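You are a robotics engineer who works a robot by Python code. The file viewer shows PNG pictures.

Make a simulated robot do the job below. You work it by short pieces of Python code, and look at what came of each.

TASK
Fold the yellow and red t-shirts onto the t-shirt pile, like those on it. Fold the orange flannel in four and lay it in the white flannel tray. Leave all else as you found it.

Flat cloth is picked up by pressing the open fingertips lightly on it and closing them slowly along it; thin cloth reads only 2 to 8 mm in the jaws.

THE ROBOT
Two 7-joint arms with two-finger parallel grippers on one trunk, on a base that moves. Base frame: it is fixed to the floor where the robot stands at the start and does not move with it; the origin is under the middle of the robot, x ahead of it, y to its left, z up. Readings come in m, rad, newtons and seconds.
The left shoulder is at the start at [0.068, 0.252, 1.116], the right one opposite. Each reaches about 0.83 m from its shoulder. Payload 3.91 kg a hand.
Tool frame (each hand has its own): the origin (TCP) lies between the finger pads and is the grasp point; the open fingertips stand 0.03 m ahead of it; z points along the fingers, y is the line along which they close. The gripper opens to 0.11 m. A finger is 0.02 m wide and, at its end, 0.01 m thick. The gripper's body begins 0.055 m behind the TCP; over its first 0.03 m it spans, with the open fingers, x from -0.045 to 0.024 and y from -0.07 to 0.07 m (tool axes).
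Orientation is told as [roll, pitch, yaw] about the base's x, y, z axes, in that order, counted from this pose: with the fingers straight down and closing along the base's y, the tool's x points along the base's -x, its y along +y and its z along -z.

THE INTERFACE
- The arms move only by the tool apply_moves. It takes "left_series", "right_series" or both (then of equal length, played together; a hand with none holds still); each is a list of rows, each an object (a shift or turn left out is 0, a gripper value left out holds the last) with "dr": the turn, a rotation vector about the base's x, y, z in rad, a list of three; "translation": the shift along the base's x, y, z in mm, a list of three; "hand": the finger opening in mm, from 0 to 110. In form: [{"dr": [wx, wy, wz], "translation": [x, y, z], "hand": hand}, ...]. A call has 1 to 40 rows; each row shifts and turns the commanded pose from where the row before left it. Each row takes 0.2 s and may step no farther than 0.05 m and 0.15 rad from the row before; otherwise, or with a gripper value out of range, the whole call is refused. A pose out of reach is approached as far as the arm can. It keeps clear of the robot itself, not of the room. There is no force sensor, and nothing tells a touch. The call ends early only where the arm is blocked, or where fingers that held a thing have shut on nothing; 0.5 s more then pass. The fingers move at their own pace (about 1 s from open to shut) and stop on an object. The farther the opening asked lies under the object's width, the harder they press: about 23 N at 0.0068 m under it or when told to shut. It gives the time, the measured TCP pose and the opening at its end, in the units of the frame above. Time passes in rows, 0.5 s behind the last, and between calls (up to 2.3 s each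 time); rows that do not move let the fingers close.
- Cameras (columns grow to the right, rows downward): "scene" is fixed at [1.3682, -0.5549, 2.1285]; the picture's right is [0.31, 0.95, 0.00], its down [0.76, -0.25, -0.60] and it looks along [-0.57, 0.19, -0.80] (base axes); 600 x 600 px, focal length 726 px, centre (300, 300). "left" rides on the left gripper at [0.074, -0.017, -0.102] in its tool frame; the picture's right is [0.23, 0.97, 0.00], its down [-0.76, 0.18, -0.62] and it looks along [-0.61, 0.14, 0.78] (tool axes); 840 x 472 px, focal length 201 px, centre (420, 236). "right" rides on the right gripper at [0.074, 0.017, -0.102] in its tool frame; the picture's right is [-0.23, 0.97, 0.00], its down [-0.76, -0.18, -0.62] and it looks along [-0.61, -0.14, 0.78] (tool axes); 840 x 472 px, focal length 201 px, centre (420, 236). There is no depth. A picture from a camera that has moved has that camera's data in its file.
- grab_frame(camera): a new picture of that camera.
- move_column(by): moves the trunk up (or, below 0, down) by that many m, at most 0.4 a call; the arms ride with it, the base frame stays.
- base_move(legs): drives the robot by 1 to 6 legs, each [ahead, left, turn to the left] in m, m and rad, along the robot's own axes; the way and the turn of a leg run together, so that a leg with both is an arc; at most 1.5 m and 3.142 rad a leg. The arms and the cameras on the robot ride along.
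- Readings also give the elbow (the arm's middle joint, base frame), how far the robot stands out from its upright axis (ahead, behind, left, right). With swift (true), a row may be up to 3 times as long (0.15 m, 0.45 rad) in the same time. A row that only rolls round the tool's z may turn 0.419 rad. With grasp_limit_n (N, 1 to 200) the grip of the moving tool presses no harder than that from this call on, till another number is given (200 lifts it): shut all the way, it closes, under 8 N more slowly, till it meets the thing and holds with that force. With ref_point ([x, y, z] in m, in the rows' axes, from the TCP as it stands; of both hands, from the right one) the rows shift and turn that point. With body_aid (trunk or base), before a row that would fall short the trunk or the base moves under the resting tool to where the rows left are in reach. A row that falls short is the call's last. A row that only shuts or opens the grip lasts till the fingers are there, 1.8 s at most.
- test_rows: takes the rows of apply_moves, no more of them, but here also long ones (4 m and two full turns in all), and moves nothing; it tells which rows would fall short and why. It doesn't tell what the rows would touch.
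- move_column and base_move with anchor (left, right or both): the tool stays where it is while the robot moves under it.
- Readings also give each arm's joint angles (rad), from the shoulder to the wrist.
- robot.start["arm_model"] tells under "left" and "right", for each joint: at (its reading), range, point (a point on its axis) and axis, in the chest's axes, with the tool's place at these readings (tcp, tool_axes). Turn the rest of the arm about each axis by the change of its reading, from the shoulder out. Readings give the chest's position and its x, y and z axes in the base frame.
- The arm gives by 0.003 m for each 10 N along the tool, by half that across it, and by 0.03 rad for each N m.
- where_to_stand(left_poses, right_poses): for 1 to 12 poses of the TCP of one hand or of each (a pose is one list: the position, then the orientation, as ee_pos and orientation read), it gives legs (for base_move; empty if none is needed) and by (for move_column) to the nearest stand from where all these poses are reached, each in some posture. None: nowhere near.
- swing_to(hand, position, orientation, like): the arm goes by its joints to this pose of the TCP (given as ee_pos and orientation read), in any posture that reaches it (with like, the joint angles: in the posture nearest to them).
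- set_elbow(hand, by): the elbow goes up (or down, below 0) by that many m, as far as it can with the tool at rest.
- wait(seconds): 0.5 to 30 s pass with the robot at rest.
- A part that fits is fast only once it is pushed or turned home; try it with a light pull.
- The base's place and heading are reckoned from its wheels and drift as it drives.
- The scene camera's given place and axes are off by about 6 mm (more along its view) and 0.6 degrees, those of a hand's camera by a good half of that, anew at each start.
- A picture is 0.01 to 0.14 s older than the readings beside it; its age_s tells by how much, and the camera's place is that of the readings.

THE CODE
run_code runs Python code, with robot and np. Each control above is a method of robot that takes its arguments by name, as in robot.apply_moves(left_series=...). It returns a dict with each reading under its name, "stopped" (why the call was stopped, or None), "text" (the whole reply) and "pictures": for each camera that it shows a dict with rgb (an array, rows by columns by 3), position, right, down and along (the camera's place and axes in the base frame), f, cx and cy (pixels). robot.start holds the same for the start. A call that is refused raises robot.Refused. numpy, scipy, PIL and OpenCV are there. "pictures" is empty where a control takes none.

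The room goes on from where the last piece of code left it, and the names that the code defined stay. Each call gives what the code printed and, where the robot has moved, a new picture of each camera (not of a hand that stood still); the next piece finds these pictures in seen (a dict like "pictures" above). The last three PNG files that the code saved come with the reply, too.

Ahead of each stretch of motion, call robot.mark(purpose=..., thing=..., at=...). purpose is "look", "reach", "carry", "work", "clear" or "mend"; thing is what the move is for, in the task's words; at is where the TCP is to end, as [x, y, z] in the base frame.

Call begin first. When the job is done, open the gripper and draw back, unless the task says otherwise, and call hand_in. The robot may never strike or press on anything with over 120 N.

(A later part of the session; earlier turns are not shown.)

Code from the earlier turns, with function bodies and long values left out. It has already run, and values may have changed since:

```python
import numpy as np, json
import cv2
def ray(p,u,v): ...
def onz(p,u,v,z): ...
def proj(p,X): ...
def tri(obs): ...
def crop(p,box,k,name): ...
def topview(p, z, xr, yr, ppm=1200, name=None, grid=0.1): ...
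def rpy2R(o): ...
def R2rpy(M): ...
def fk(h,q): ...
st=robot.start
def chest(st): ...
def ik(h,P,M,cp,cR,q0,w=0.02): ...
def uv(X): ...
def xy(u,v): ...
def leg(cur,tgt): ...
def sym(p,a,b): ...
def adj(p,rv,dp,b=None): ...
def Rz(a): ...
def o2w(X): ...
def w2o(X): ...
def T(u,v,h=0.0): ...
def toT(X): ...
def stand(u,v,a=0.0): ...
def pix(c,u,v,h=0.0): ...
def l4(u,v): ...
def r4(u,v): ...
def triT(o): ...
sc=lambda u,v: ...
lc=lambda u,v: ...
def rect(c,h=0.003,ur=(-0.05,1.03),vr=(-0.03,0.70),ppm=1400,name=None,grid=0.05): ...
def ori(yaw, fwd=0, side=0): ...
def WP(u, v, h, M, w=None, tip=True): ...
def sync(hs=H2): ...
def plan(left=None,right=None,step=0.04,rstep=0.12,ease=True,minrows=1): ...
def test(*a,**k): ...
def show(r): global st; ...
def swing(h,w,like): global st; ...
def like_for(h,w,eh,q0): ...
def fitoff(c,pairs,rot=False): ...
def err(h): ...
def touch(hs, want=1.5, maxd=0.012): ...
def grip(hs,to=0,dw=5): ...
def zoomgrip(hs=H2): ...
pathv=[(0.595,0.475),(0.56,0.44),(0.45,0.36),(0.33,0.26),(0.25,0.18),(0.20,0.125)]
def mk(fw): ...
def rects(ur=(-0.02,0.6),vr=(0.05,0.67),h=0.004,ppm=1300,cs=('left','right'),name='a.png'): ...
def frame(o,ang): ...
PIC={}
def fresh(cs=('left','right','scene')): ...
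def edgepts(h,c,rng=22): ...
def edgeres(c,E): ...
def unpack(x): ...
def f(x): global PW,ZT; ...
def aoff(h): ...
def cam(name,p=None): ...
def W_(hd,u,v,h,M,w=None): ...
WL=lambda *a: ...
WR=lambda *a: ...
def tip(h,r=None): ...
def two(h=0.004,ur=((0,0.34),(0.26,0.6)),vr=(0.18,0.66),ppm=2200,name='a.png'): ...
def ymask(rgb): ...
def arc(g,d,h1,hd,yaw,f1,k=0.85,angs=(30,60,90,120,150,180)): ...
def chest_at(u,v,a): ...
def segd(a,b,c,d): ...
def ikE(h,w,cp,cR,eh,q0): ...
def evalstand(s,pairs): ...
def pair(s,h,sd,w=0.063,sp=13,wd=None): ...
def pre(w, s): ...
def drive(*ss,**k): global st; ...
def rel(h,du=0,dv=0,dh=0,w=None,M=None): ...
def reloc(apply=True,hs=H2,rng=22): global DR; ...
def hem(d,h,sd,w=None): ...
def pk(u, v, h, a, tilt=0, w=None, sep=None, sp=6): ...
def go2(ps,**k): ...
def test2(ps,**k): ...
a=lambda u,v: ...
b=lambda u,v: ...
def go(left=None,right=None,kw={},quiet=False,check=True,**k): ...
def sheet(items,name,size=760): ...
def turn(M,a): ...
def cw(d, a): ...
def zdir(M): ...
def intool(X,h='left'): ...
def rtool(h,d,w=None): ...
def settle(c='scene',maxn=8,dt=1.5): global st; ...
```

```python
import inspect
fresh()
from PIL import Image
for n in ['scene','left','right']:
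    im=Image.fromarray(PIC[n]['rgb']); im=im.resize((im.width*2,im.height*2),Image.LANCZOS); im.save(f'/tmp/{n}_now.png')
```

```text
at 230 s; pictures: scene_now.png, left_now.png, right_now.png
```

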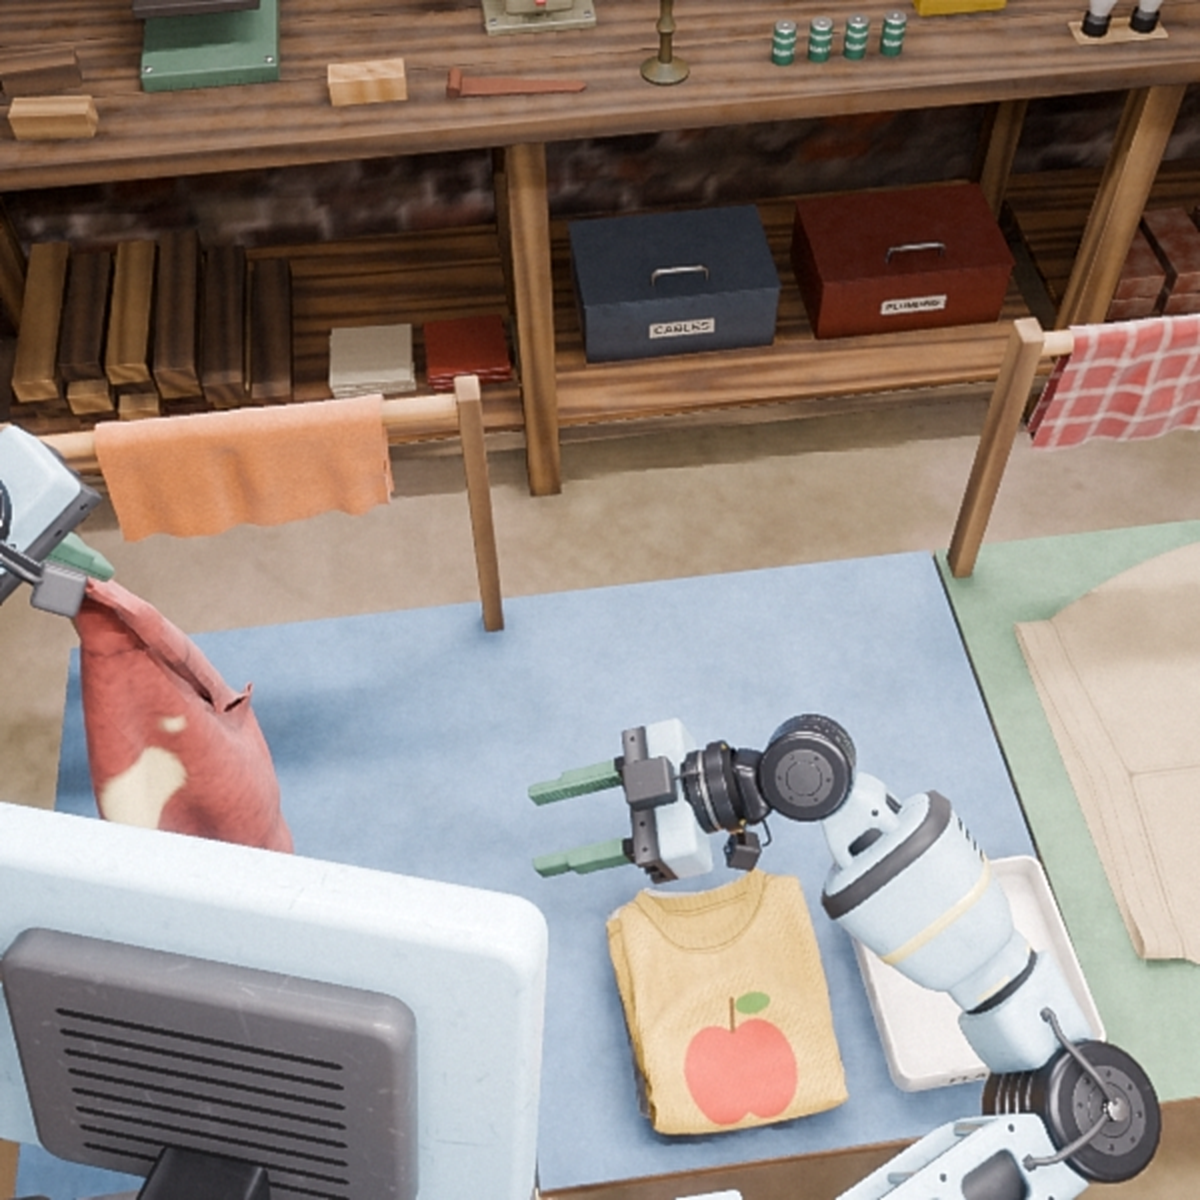

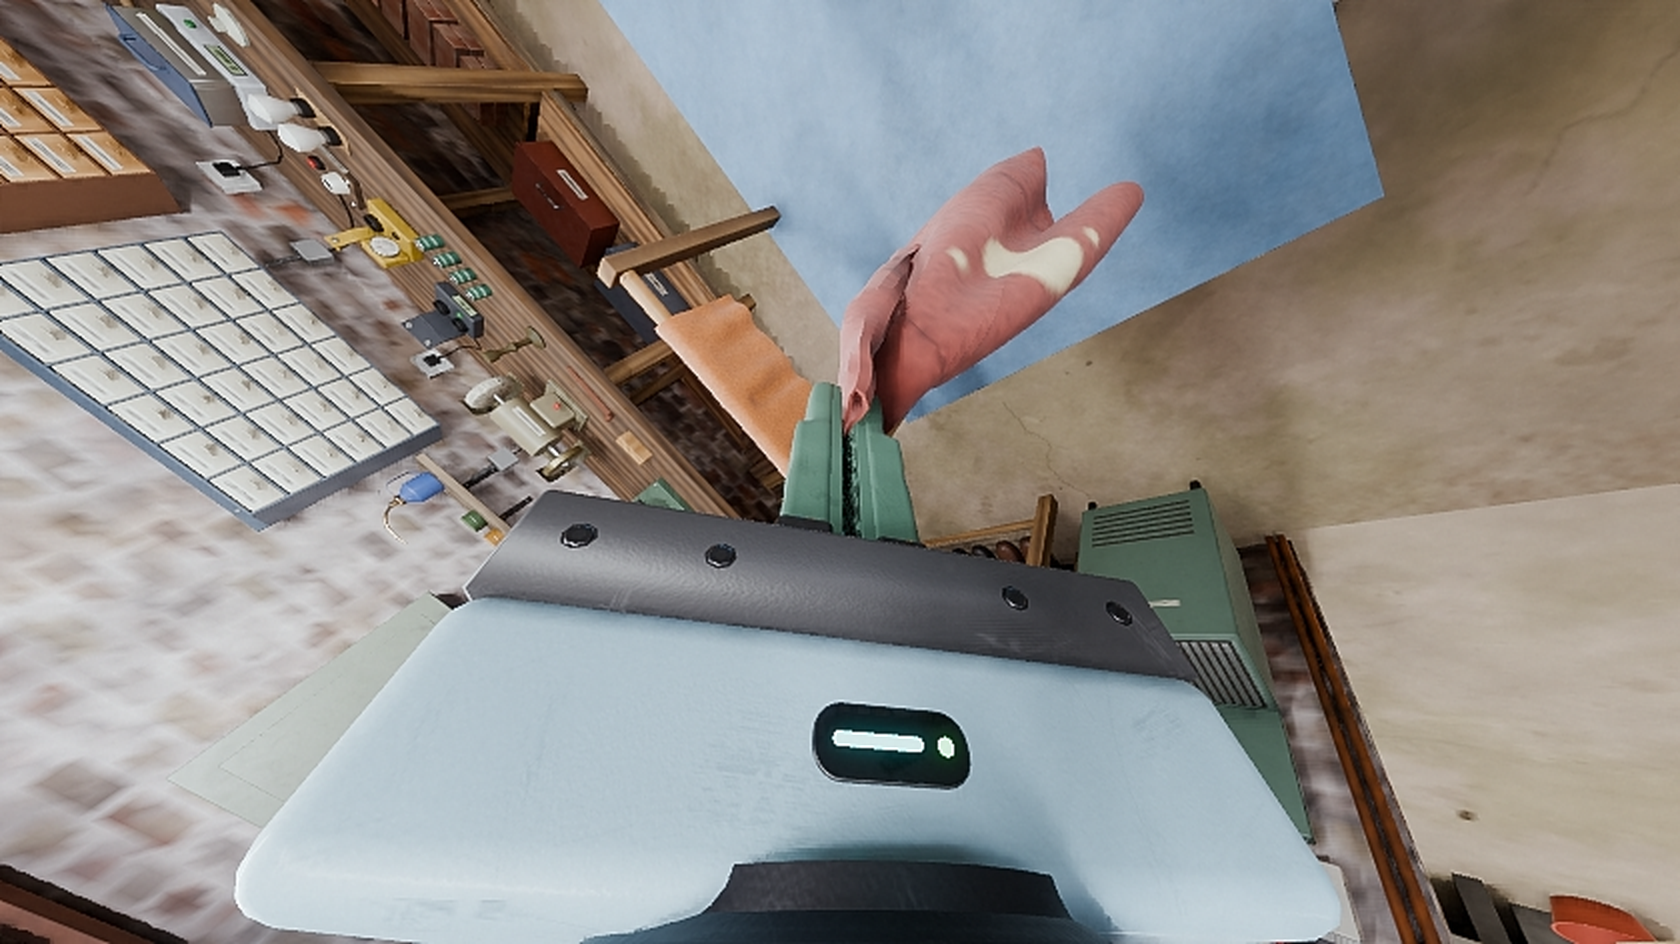

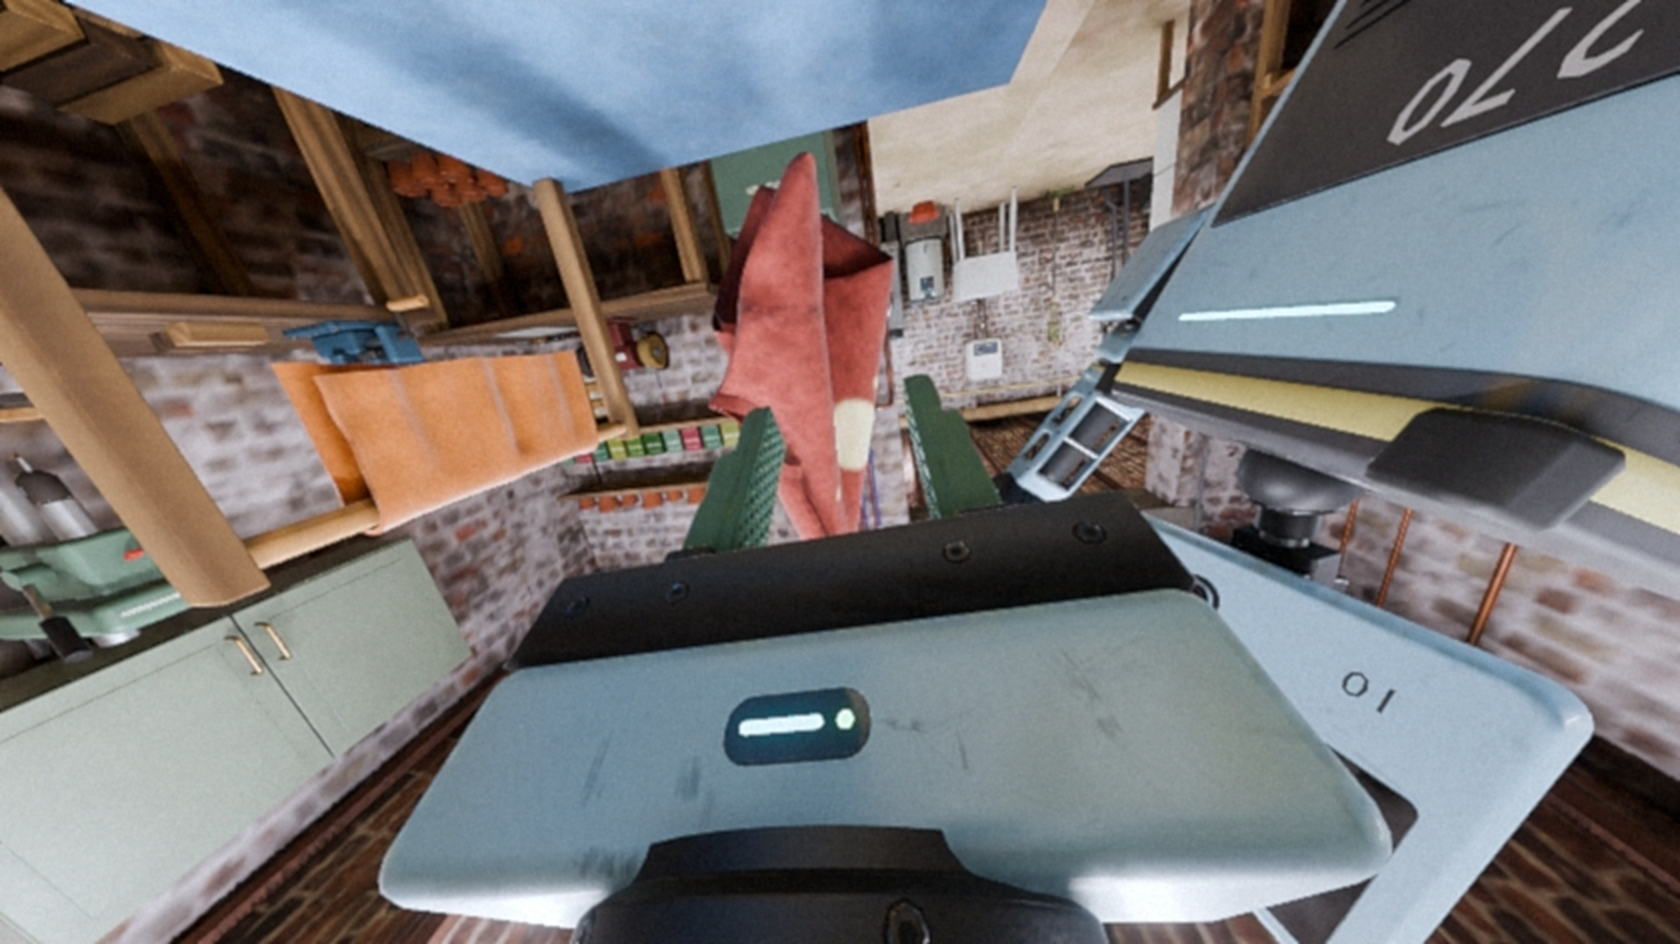

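```python
im=Image.fromarray(PIC['right']['rgb']).crop((330,50,480,290)).rotate(180).resize((750,1200),Image.LANCZOS);im.save('a.png')
im=Image.fromarray(PIC['left']['rgb']).crop((390,50,600,240)).resize((1260,1140),Image.LANCZOS);im.save('b.png')
print(tip('left'),tip('right'))
for n in ['left','right']:
    c=cam(n);print(n,toT(c['position']))
print(pathv)
```

```text
[0.2197 0.3809 0.5805] [0.48   0.4399 0.2904]
left [0.2507 0.4824 0.6953]
right [0.638 0.469 0.265]
[(0.595, 0.475), (0.56, 0.44), (0.45, 0.36), (0.33, 0.26), (0.25, 0.18), (0.2, 0.125)]
at 230 s; pictures: a.png, b.png
```

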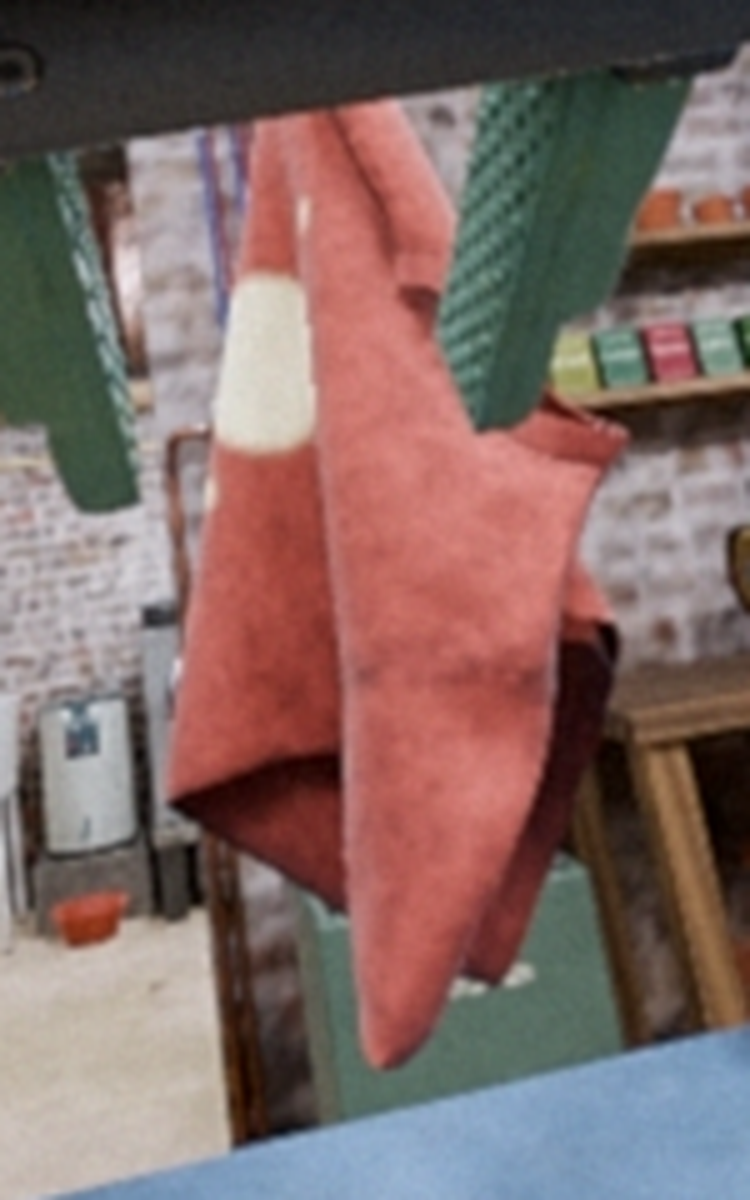

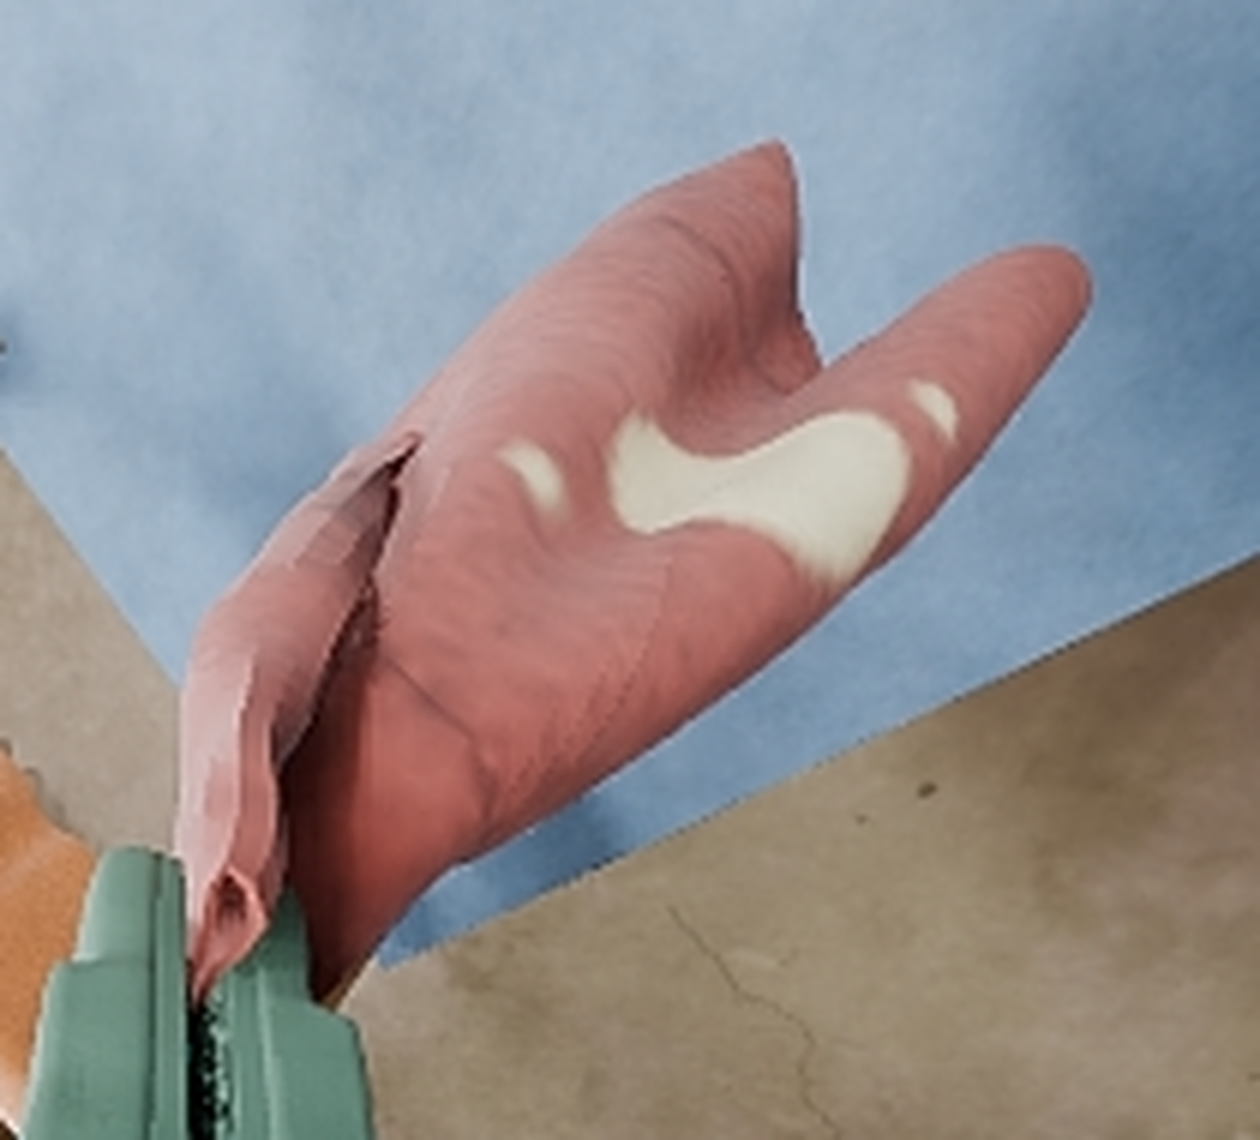

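```python
def rayT(c,px,py):
    d=c['along']+np.array(c['right'])*(px-c['cx'])/c['f']+np.array(c['down'])*(py-c['cy'])/c['f']
    o=toT(c['position']);return o,(toT(c['position']+d)-o)/np.linalg.norm(d)
cr=cam('right');cl=cam('left');g=tip('left')
for nm,(x,y) in dict(corner=(620,625),corner2=(600,625),fold=(170,800),opp=(490,985),slv=(385,1065),collar=(630,435)).items():
    px=480-x/5;py=290-y/5;o,d=rayT(cr,px,py)
    print(nm,(px,py))
    for u in (0.32,0.27,0.22,0.17,0.12,0.07):
        P=o+d*(u-o[0])/d[0];print('   ',P.round(3),round(np.linalg.norm(P-g),3))
print(triT([(cr,480-385/5,290-1065/5),(cl,390+775/6,50+140/6)]))
print(triT([(cr,480-170/5,290-800/5),(cl,390+1085/6,50+265/6)]))
print(triT([(cr,480-630/5,290-435/5),(cl,390+415/6,50+435/6)]))
```

```text
corner (356.0, 165.0)
    [0.32  0.327 0.24 ] 0.359
    [0.27  0.305 0.236] 0.356
    [0.22  0.282 0.233] 0.362
    [0.17  0.26  0.229] 0.375
    [0.12  0.237 0.225] 0.396
    [0.07  0.215 0.221] 0.423
corner2 (360.0, 165.0)
    [0.32  0.333 0.241] 0.357
    [0.27  0.312 0.238] 0.353
    [0.22  0.291 0.234] 0.358
    [0.17  0.269 0.23 ] 0.371
    [0.12  0.248 0.226] 0.391
    [0.07  0.227 0.223] 0.417
fold (446.0, 130.0)
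    [0.32  0.47  0.215] 0.39
    [0.27  0.471 0.207] 0.388
    [0.22  0.471 0.199] 0.392
    [0.17  0.471 0.191] 0.403
    [0.12  0.471 0.183] 0.42
    [0.07  0.472 0.175] 0.442
opp (382.0, 93.0)
    [0.32  0.388 0.154] 0.438
    [0.27  0.376 0.137] 0.447
    [0.22  0.363 0.119] 0.462
    [0.17  0.35  0.102] 0.482
    [0.12  0.337 0.084] 0.508
    [0.07  0.325 0.067] 0.538
slv (403.0, 77.0)
    [0.32  0.421 0.142] 0.452
    [0.27  0.413 0.122] 0.462
    [0.22  0.405 0.103] 0.478
    [0.17  0.398 0.083] 0.5
    [0.12  0.39  0.064] 0.526
    [0.07  0.383 0.045] 0.556
collar (354.0, 203.0)
    [0.32  0.308 0.298] 0.308
    [0.27  0.283 0.303] 0.298
    [0.22  0.258 0.309] 0.299
    [0.17  0.232 0.314] 0.309
    [0.12  0.207 0.319] 0.329
    [0.07  0.182 0.324] 0.357
(array([0.2551, 0.4139, 0.1191]), [0.0044, 0.0044])
(array([0.1701, 0.4738, 0.192 ]), [0.0041, 0.0041])
(array([0.2636, 0.3063, 0.2945]), [0.0232, 0.0232])
at 230 s; pictures: none, as the robot has not moved
```

```python
R1=dict(cr)
robot.mark(purpose='reach',thing='red t-shirt',at=T(0.27,0.29,0.23).tolist())
r=go(None,[WR(0.44,0.33,0.25,ori(90,0,80)),WR(0.39,0.265,0.23,ori(90,0,88),56)])
fresh()
im=Image.fromarray(PIC['right']['rgb']).crop((330,30,550,290)).rotate(180).resize((1100,1300),Image.LANCZOS);im.save('a.png')
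print(toT(cam('right')['position']))
```

```text
t 232.2 stopped None
left tip [0.2199 0.3811 0.5807] err mm [ 1.2 -0.2  0.7] w 0.003 q [2.96, 0.13, -1.5, 0.73, 2.04, -1.85, 1.39] elb [0.02 0.63 0.56]
right tip [0.3901 0.2653 0.2304] err mm [0.4 0.  0.3] w 0.0545 q [1.56, 0.54, -0.74, 1.14, 2.37, -1.25, -1.28] elb [0.69 0.55 0.17]
base [0.2922 0.9017] 0.023 chest z 1.1258
[0.5357 0.2877 0.1598]
at 232 s; pictures: scene, right, a.png
```

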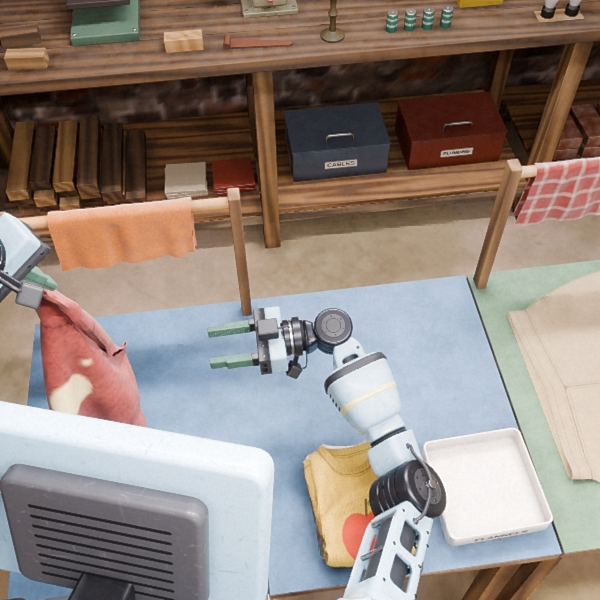

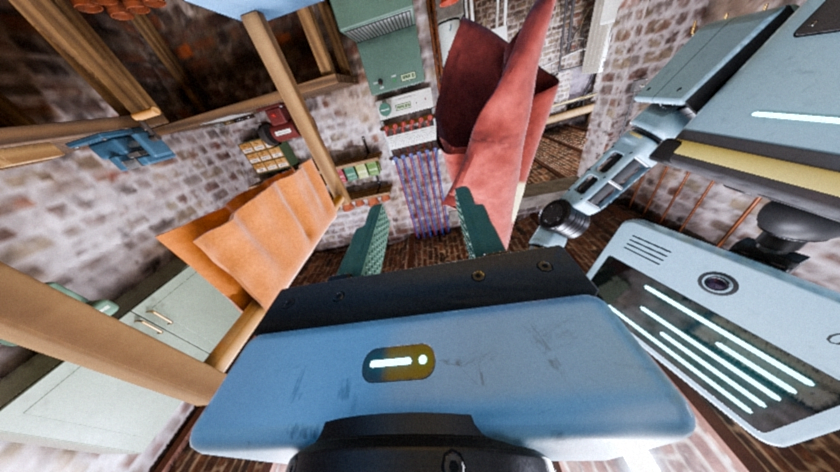

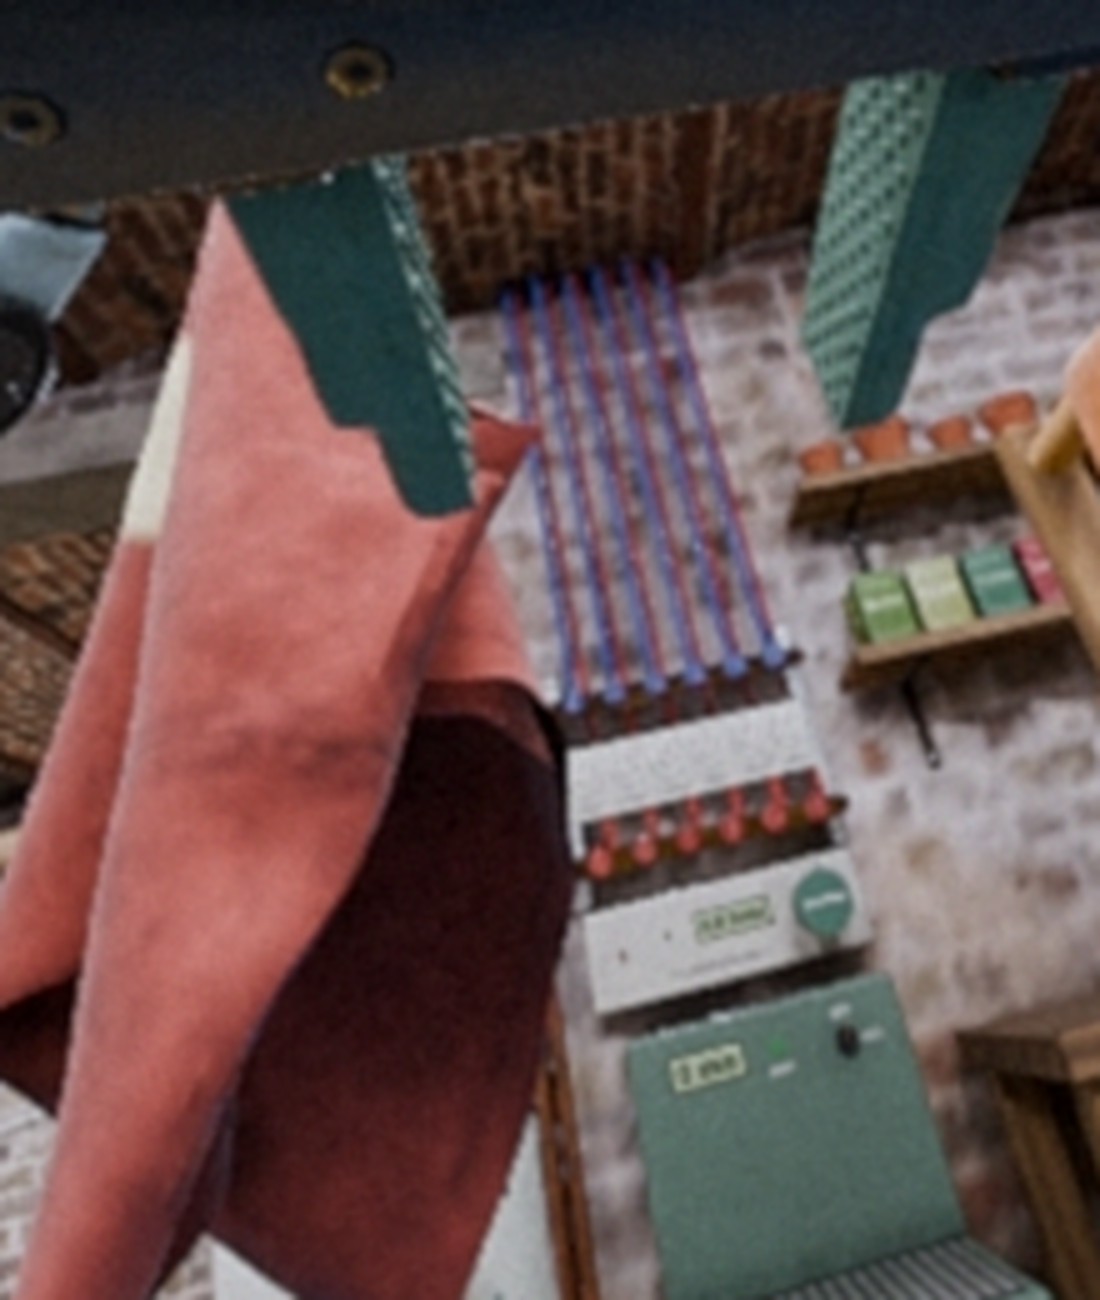

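```python
R2=dict(cam('right'))
z=lambda x,y:(550-x/5,290-y/5)
z1=lambda x,y:(480-x/5,290-y/5)
for nm,a,b in [('farfold',z1(612,622),z(553,710)),('collar',z1(630,435),z(540,430)),('B',(382,93),(465,18)),('B2',z1(470,975),(510,43)),('printfold',z1(170,800),(559,82)),('slv',(403,77),(549,-8))]:
    X,e=triT([(R1,*a),(R2,*b)]);print(nm,X.round(3),np.round(e,4),round(np.linalg.norm(X-g),3))
for x,y in [(420,683),(480,680),(530,690),(555,720),(575,850),(555,970),(520,1130),(465,1300)]:
    o,d=rayT(R2,*z(x,y));print((x,y),[( (o+d*(u-o[0])/d[0]).round(3).tolist()) for u in (0.24,0.2,0.16)])
im=Image.fromarray(PIC['right']['rgb']).crop((420,0,580,220)).rotate(180).resize((960,1320),Image.LANCZOS)
a=(np.clip((np.asarray(im)/255.)**0.6,0,1)*255).astype('uint8');Image.fromarray(a).save('a.png')
print([ (j['range']) for j in robot.start['arm_model']['left']['joints']] if 'joints' in robot.start['arm_model']['left'] else robot.start['arm_model']['left'])
```

```text
farfold [0.222 0.29  0.233] [0.0029 0.0029] 0.36
collar [0.257 0.28  0.302] [0.0022 0.0022] 0.298
B [0.162 0.349 0.101] [0.001 0.001] 0.484
B2 [0.253 0.376 0.14 ] [0.0024 0.0024] 0.442
printfold [0.173 0.47  0.192] [0.0001 0.0001] 0.401
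slv [0.248 0.409 0.116] [0.0011 0.0011] 0.467
(420, 683) [[0.24, 0.328, 0.243], [0.2, 0.334, 0.254], [0.16, 0.339, 0.265]]
(480, 680) [[0.24, 0.312, 0.24], [0.2, 0.315, 0.251], [0.16, 0.319, 0.262]]
(530, 690) [[0.24, 0.299, 0.235], [0.2, 0.3, 0.245], [0.16, 0.302, 0.255]]
(555, 720) [[0.24, 0.293, 0.225], [0.2, 0.294, 0.234], [0.16, 0.295, 0.243]]
(575, 850) [[0.24, 0.293, 0.194], [0.2, 0.294, 0.198], [0.16, 0.295, 0.203]]
(555, 970) [[0.24, 0.303, 0.17], [0.2, 0.305, 0.171], [0.16, 0.307, 0.172]]
(520, 1130) [[0.24, 0.315, 0.142], [0.2, 0.319, 0.14], [0.16, 0.322, 0.138]]
(465, 1300) [[0.24, 0.33, 0.118], [0.2, 0.336, 0.113], [0.16, 0.342, 0.107]]
{'at': [2.79427, 0.0384, -1.39871, 1.35979, -0.87144, 1.86419, -1.65614], 'range': [[-1.15192, 2.96706], [-0.40143, 2.56563], [-2.56563, 2.56563], [0.03491, 2.51327], [-2.86234, 2.86234], [-2.00713, 2.00713], [-3.00197, 3.00197]], 'point': [[0.02, 0.182, 0.0], [0.02, 0.252, 0.0], [0.054, 0.2558, 0.0938], [0.1288, 0.2352, 0.3155], [0.1325, 0.1487, 0.3708], [0.1171, -0.0507, 0.4311], [0.1433, -0.0507, 0.3828]], 'axis': [[0.0, -1.0, 0.0], [-0.9403, 0.0, 0.3405], [-0.3402, -0.0383, -0.9396], [0.9286, -0.1711, -0.3293], [0.0736, 0.9547, -0.2885], [0.8761, 0.0763, 0.4761], [-0.4775, -0.0006, 0.8786]], 'slides': [False, False, False, False, False, False, False], 'tcp': [0.2078, -0.0506, 0.2642], 'tool_axes': [[-0.8786, 0.0089, -0.4774], [0.0075, 1.0, 0.0048], [0.4775, 0.0006, -0.8786]]}
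at 232 s; pictures: a.png
```

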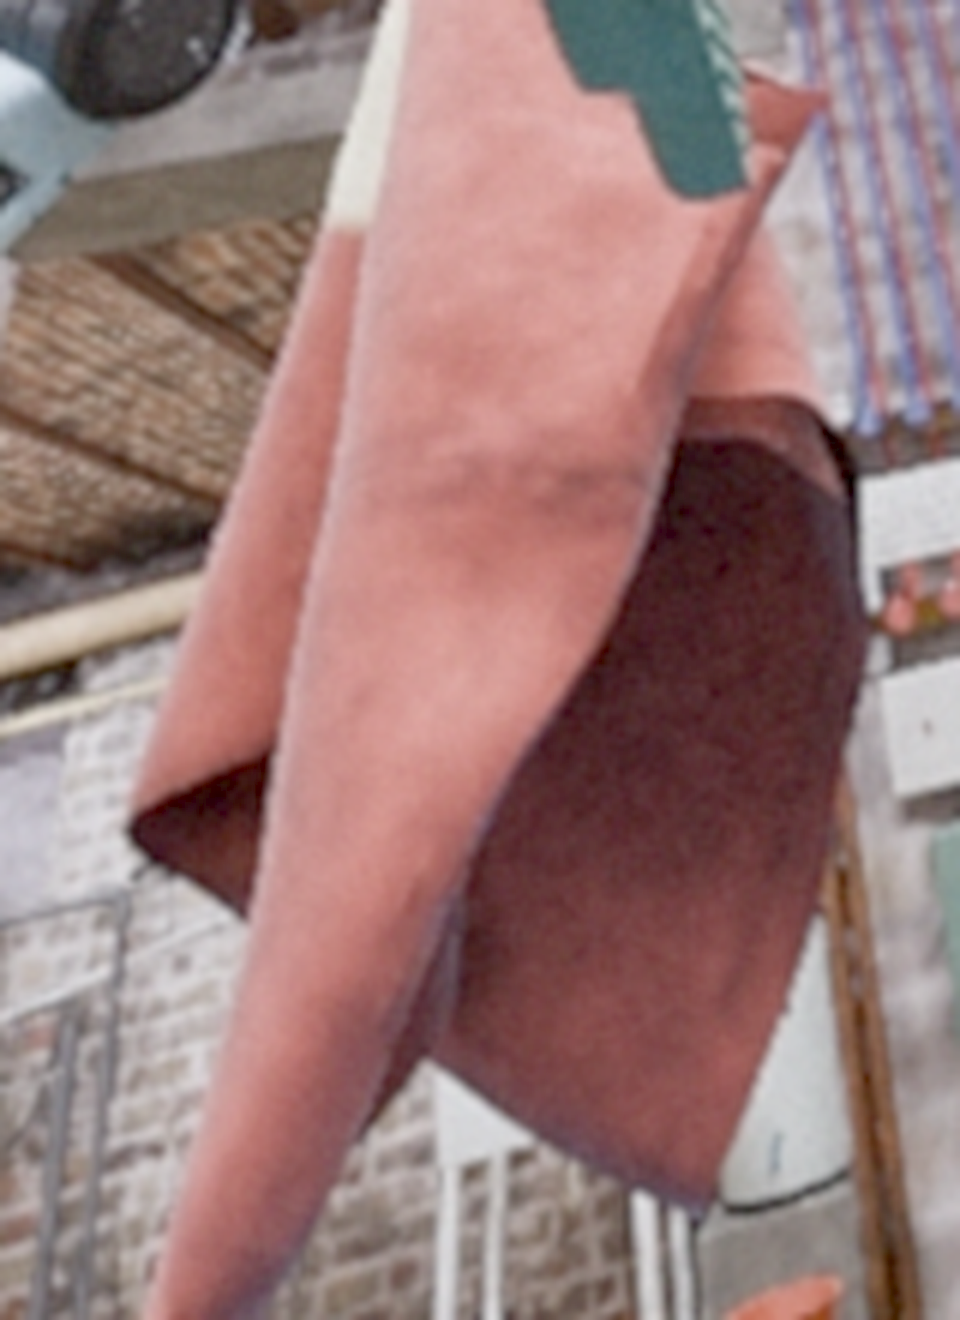

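```python
Mg=turn(ori(90,0,60),-25);print(zdir(Mg))
zd=np.array(zdir(Mg));G=np.array([0.252,0.41,0.142])
tp=G+0.025*zd;pp=G-0.06*zd
print(tp,pp)
a=[WR(0.36,0.37,0.19,turn(ori(90,0,70),-15),70),WR(*pp,Mg,75)]
print(test(None,a+[WR(*tp,Mg)]))
Ls=[rel('left'),rel('left'),rel('left'),WL(0.19,0.32,0.52,ori(45,15,-20)),WL(0.16,0.25,0.45,ori(55,10,-25)),WL(0.13,0.38,0.27,ori(50,15,-20)),WL(0.11,0.5,0.2,ori(35,15,-20))]
Rs=a+[WR(*tp,Mg),WR(0.46,0.40,0.28,ori(80,0,45)),WR(0.59,0.33,0.45,ori(78,0,35)),WR(0.55,0.46,0.25,ori(78,15,30)),WR(0.5,0.58,0.1,ori(78,20,25))]
print(test(Ls,Rs))
```

```text
[-0.7849 -0.366  -0.5   ]
[0.2324 0.4009 0.1295] [0.2991 0.432  0.172 ]
rows 10
every row is in reach
None
rows 34
left hand would fall short: row 20, 21 (row 20: the arm is stretched; short by 0.013 m and 0.017 rad; another posture of the arm reaches the last pose; with body_aid the robot looks for a place from which the rows are in reach)
right hand would fall short: row 32, 33, 34 (row 32: joint 4 at its end (1 is at the shoulder); short by 0.026 m and 0.017 rad; the last pose is in reach with the trunk moved by -0.25 m; with body_aid the robot looks for a place from which the rows are in reach)
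None
at 232 s; pictures: scene
```

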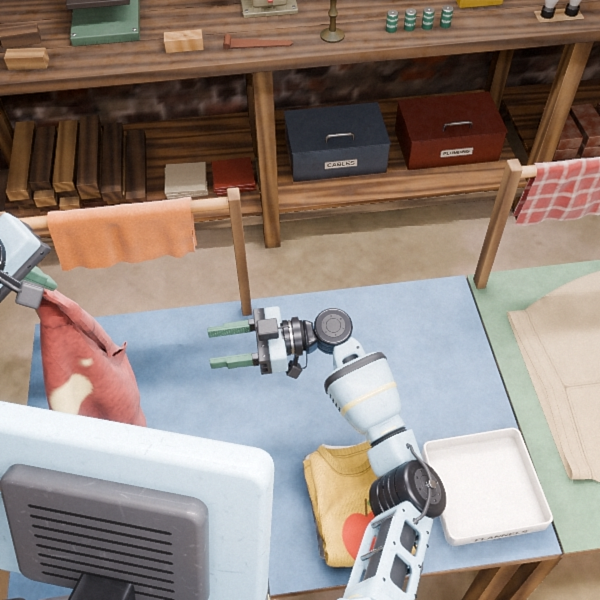

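```python
robot.mark(purpose='reach',thing='red t-shirt',at=T(*G).tolist())
r=go(None,a+[WR(*tp,Mg)])
fresh()
print(toT(st['right_elbow']))
im=Image.fromarray(PIC['right']['rgb']).crop((300,60,540,290)).rotate(180).resize((960,920),Image.LANCZOS);im.save('a.png')
crop(PIC['left'],(390,20,620,240),5,'b.png')
```

```text
t 234.7 stopped None
left tip [0.2197 0.3809 0.5806] err mm [ 1.  -0.4  0.6] w 0.003 q [2.96, 0.13, -1.5, 0.73, 2.04, -1.85, 1.39] elb [0.02 0.63 0.56]
right tip [0.2323 0.4005 0.1294] err mm [-0.4 -0.  -0.1] w 0.0754 q [1.64, 0.61, -1.27, 2.08, 0.94, -0.77, 0.38] elb [0.7  0.55 0.18]
base [0.2922 0.9017] 0.023 chest z 1.1259
[0.6995 0.554  0.1846]
at 235 s; pictures: scene, right, a.png, b.png
```

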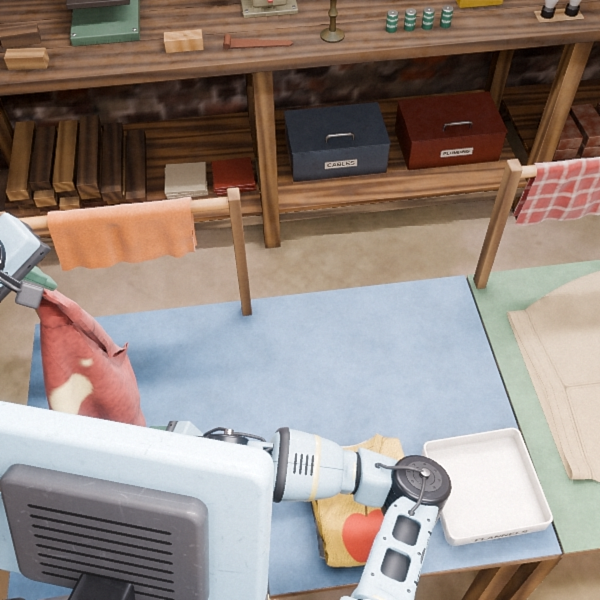

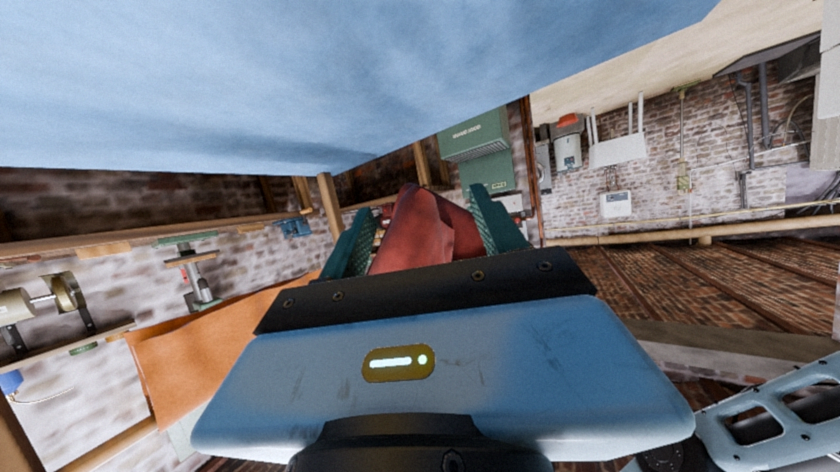

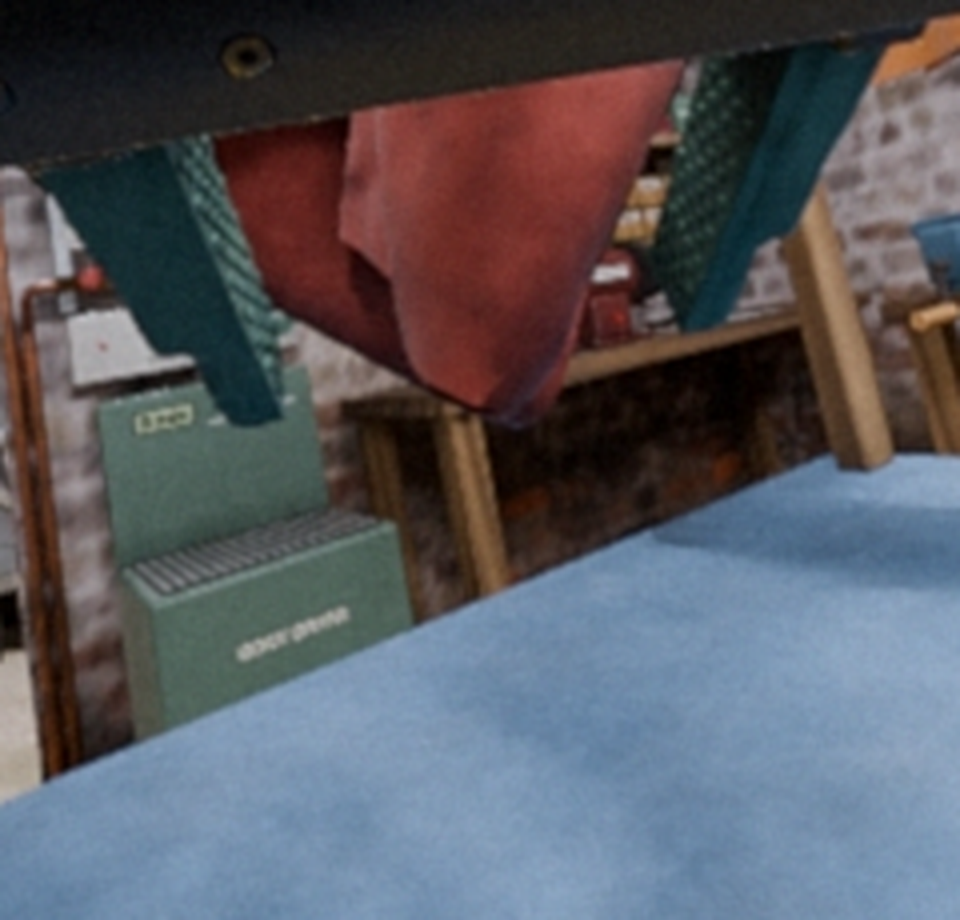

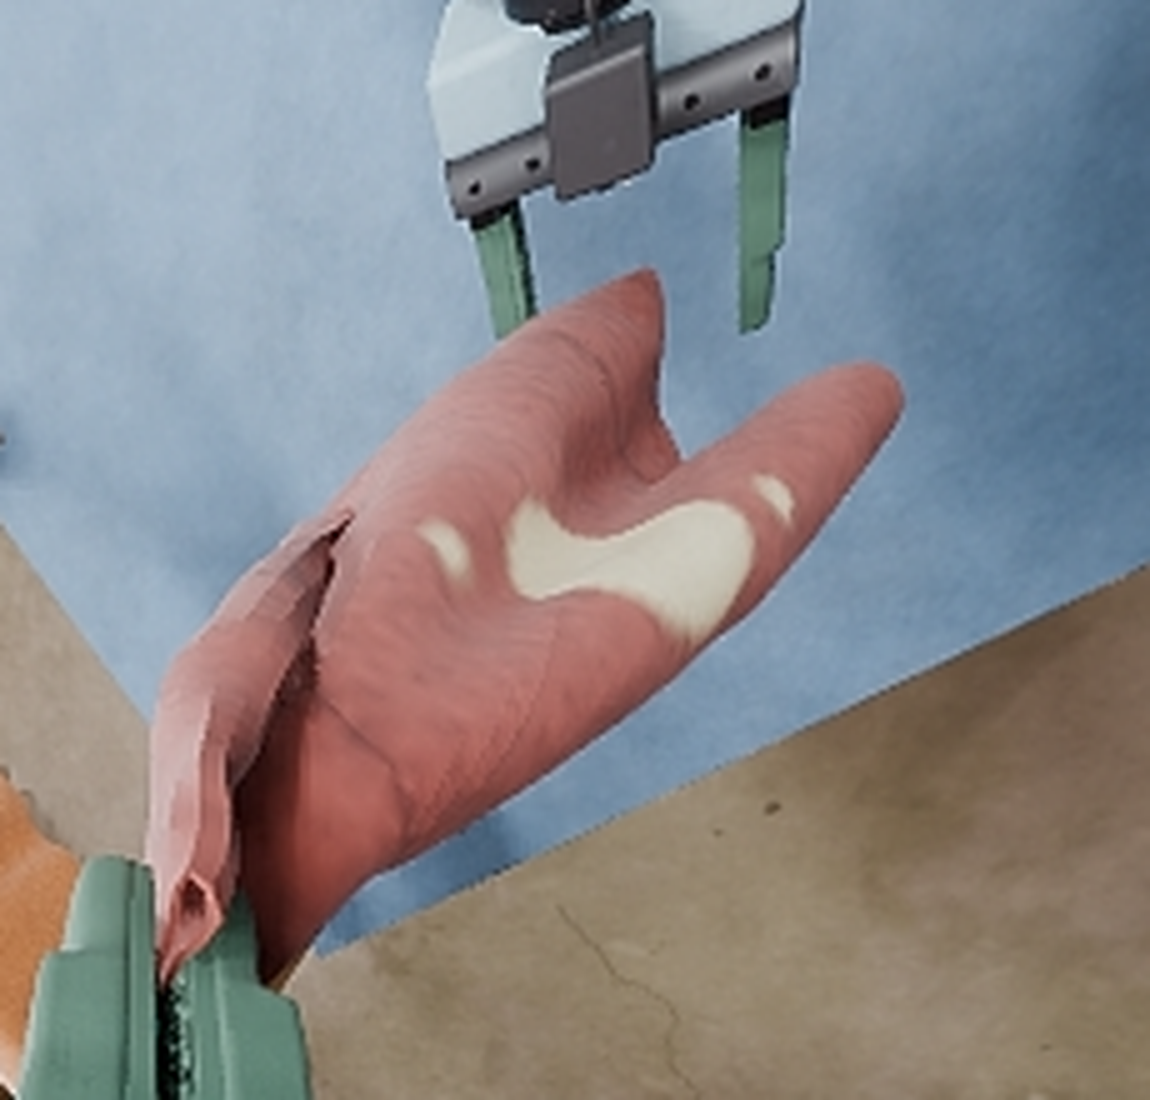

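```python
r=grip(['right'],0,15)
Ls=[WL(0.21,0.37,0.57,ori(38,22,-17)),WL(0.18,0.33,0.52,ori(42,24,-20)),WL(0.15,0.28,0.44,ori(45,26,-22))]
Rs=[WR(0.36,0.40,0.19,turn(ori(90,0,58),-22)),WR(0.50,0.37,0.30,turn(ori(90,0,52),-15)),WR(0.555,0.33,0.44,turn(ori(90,0,42),-10))]
L2=[WL(0.14,0.33,0.33,ori(45,22,-22)),WL(0.125,0.43,0.23,ori(42,15,-20)),WL(0.11,0.53,0.16,ori(35,5,-20))]
R2_=[WR(0.54,0.38,0.32,ori(80,0,40)),WR(0.52,0.47,0.19,ori(80,-5,35)),WR(0.49,0.55,0.08,ori(80,-12,30))]
test(Ls+L2,Rs+R2_)
if 0.001<st['right_width']<0.02:
    robot.mark(purpose='work',thing='red t-shirt',at=T(0.555,0.33,0.46).tolist())
    go(Ls,Rs,step=0.035)
    fresh()
```

```text
t 247.7 stopped None
left tip [0.2197 0.3809 0.5805] err mm [ 1.  -0.4  0.5] w 0.003 q [2.96, 0.13, -1.5, 0.73, 2.04, -1.85, 1.39] elb [0.02 0.63 0.56]
right tip [0.2328 0.4006 0.1297] err mm [-0.2  0.5  0.1] w 0.0046 q [1.64, 0.61, -1.27, 2.08, 0.94, -0.77, 0.38] elb [0.7  0.55 0.18]
base [0.2922 0.9017] 0.023 chest z 1.1259
rows 25
every row is in reach
t 251.2 stopped None
left tip [0.15   0.2814 0.4403] err mm [ 1.4 -0.2  0.3] w 0.003 q [2.63, 0.49, -1.46, 1.2, 1.87, -1.49, 1.57] elb [-0.1   0.58  0.46]
right tip [0.5551 0.3298 0.4401] err mm [-0.1  0.2  0.1] w 0.0046 q [2.38, 0.74, -1.02, 1.03, 2.04, -1.87, -0.74] elb [0.74 0.58 0.39]
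base [0.2922 0.9017] 0.023 chest z 1.1258
at 252 s; pictures: scene, right, left
```

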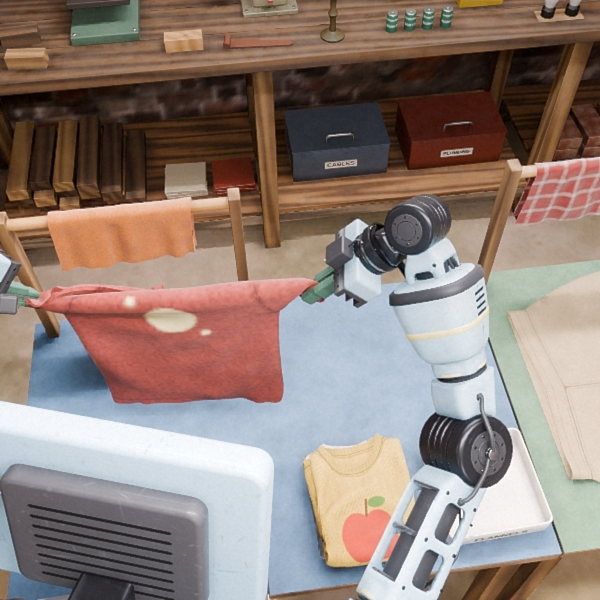

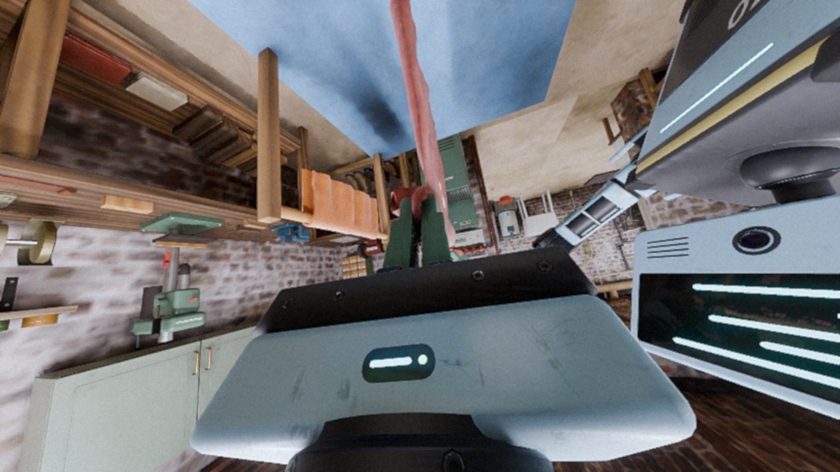

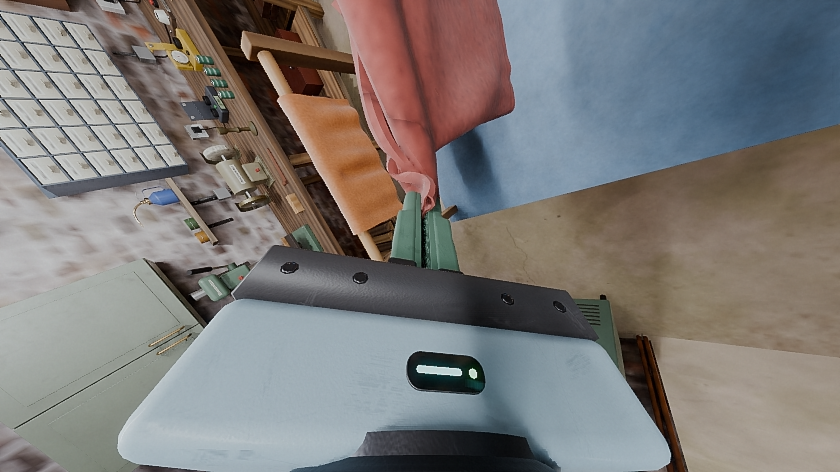

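```python
fresh()
cs=cam('scene');cl=cam('left')
crop(PIC['scene'],(0,240,360,440),4,'a.png');crop(PIC['left'],(330,0,560,230),5,'b.png')
a_,b_=tip('left'),tip('right');n=np.cross(b_-a_,[0,0,1]);n/=np.linalg.norm(n)
for px in [(115,401),(200,401),(283,400)]:
    o,d=rayT(cs,*px);print((o+d*((a_-o)@n)/(d@n)).round(3))
print(triT([(cs,115,401),(cl,513,111)]))
```

```text
[0.211 0.289 0.119]
[0.366 0.307 0.111]
[0.518 0.325 0.107]
(array([0.205 , 0.2962, 0.1331]), [0.0012, 0.0012])
at 253 s; pictures: a.png, b.png
```

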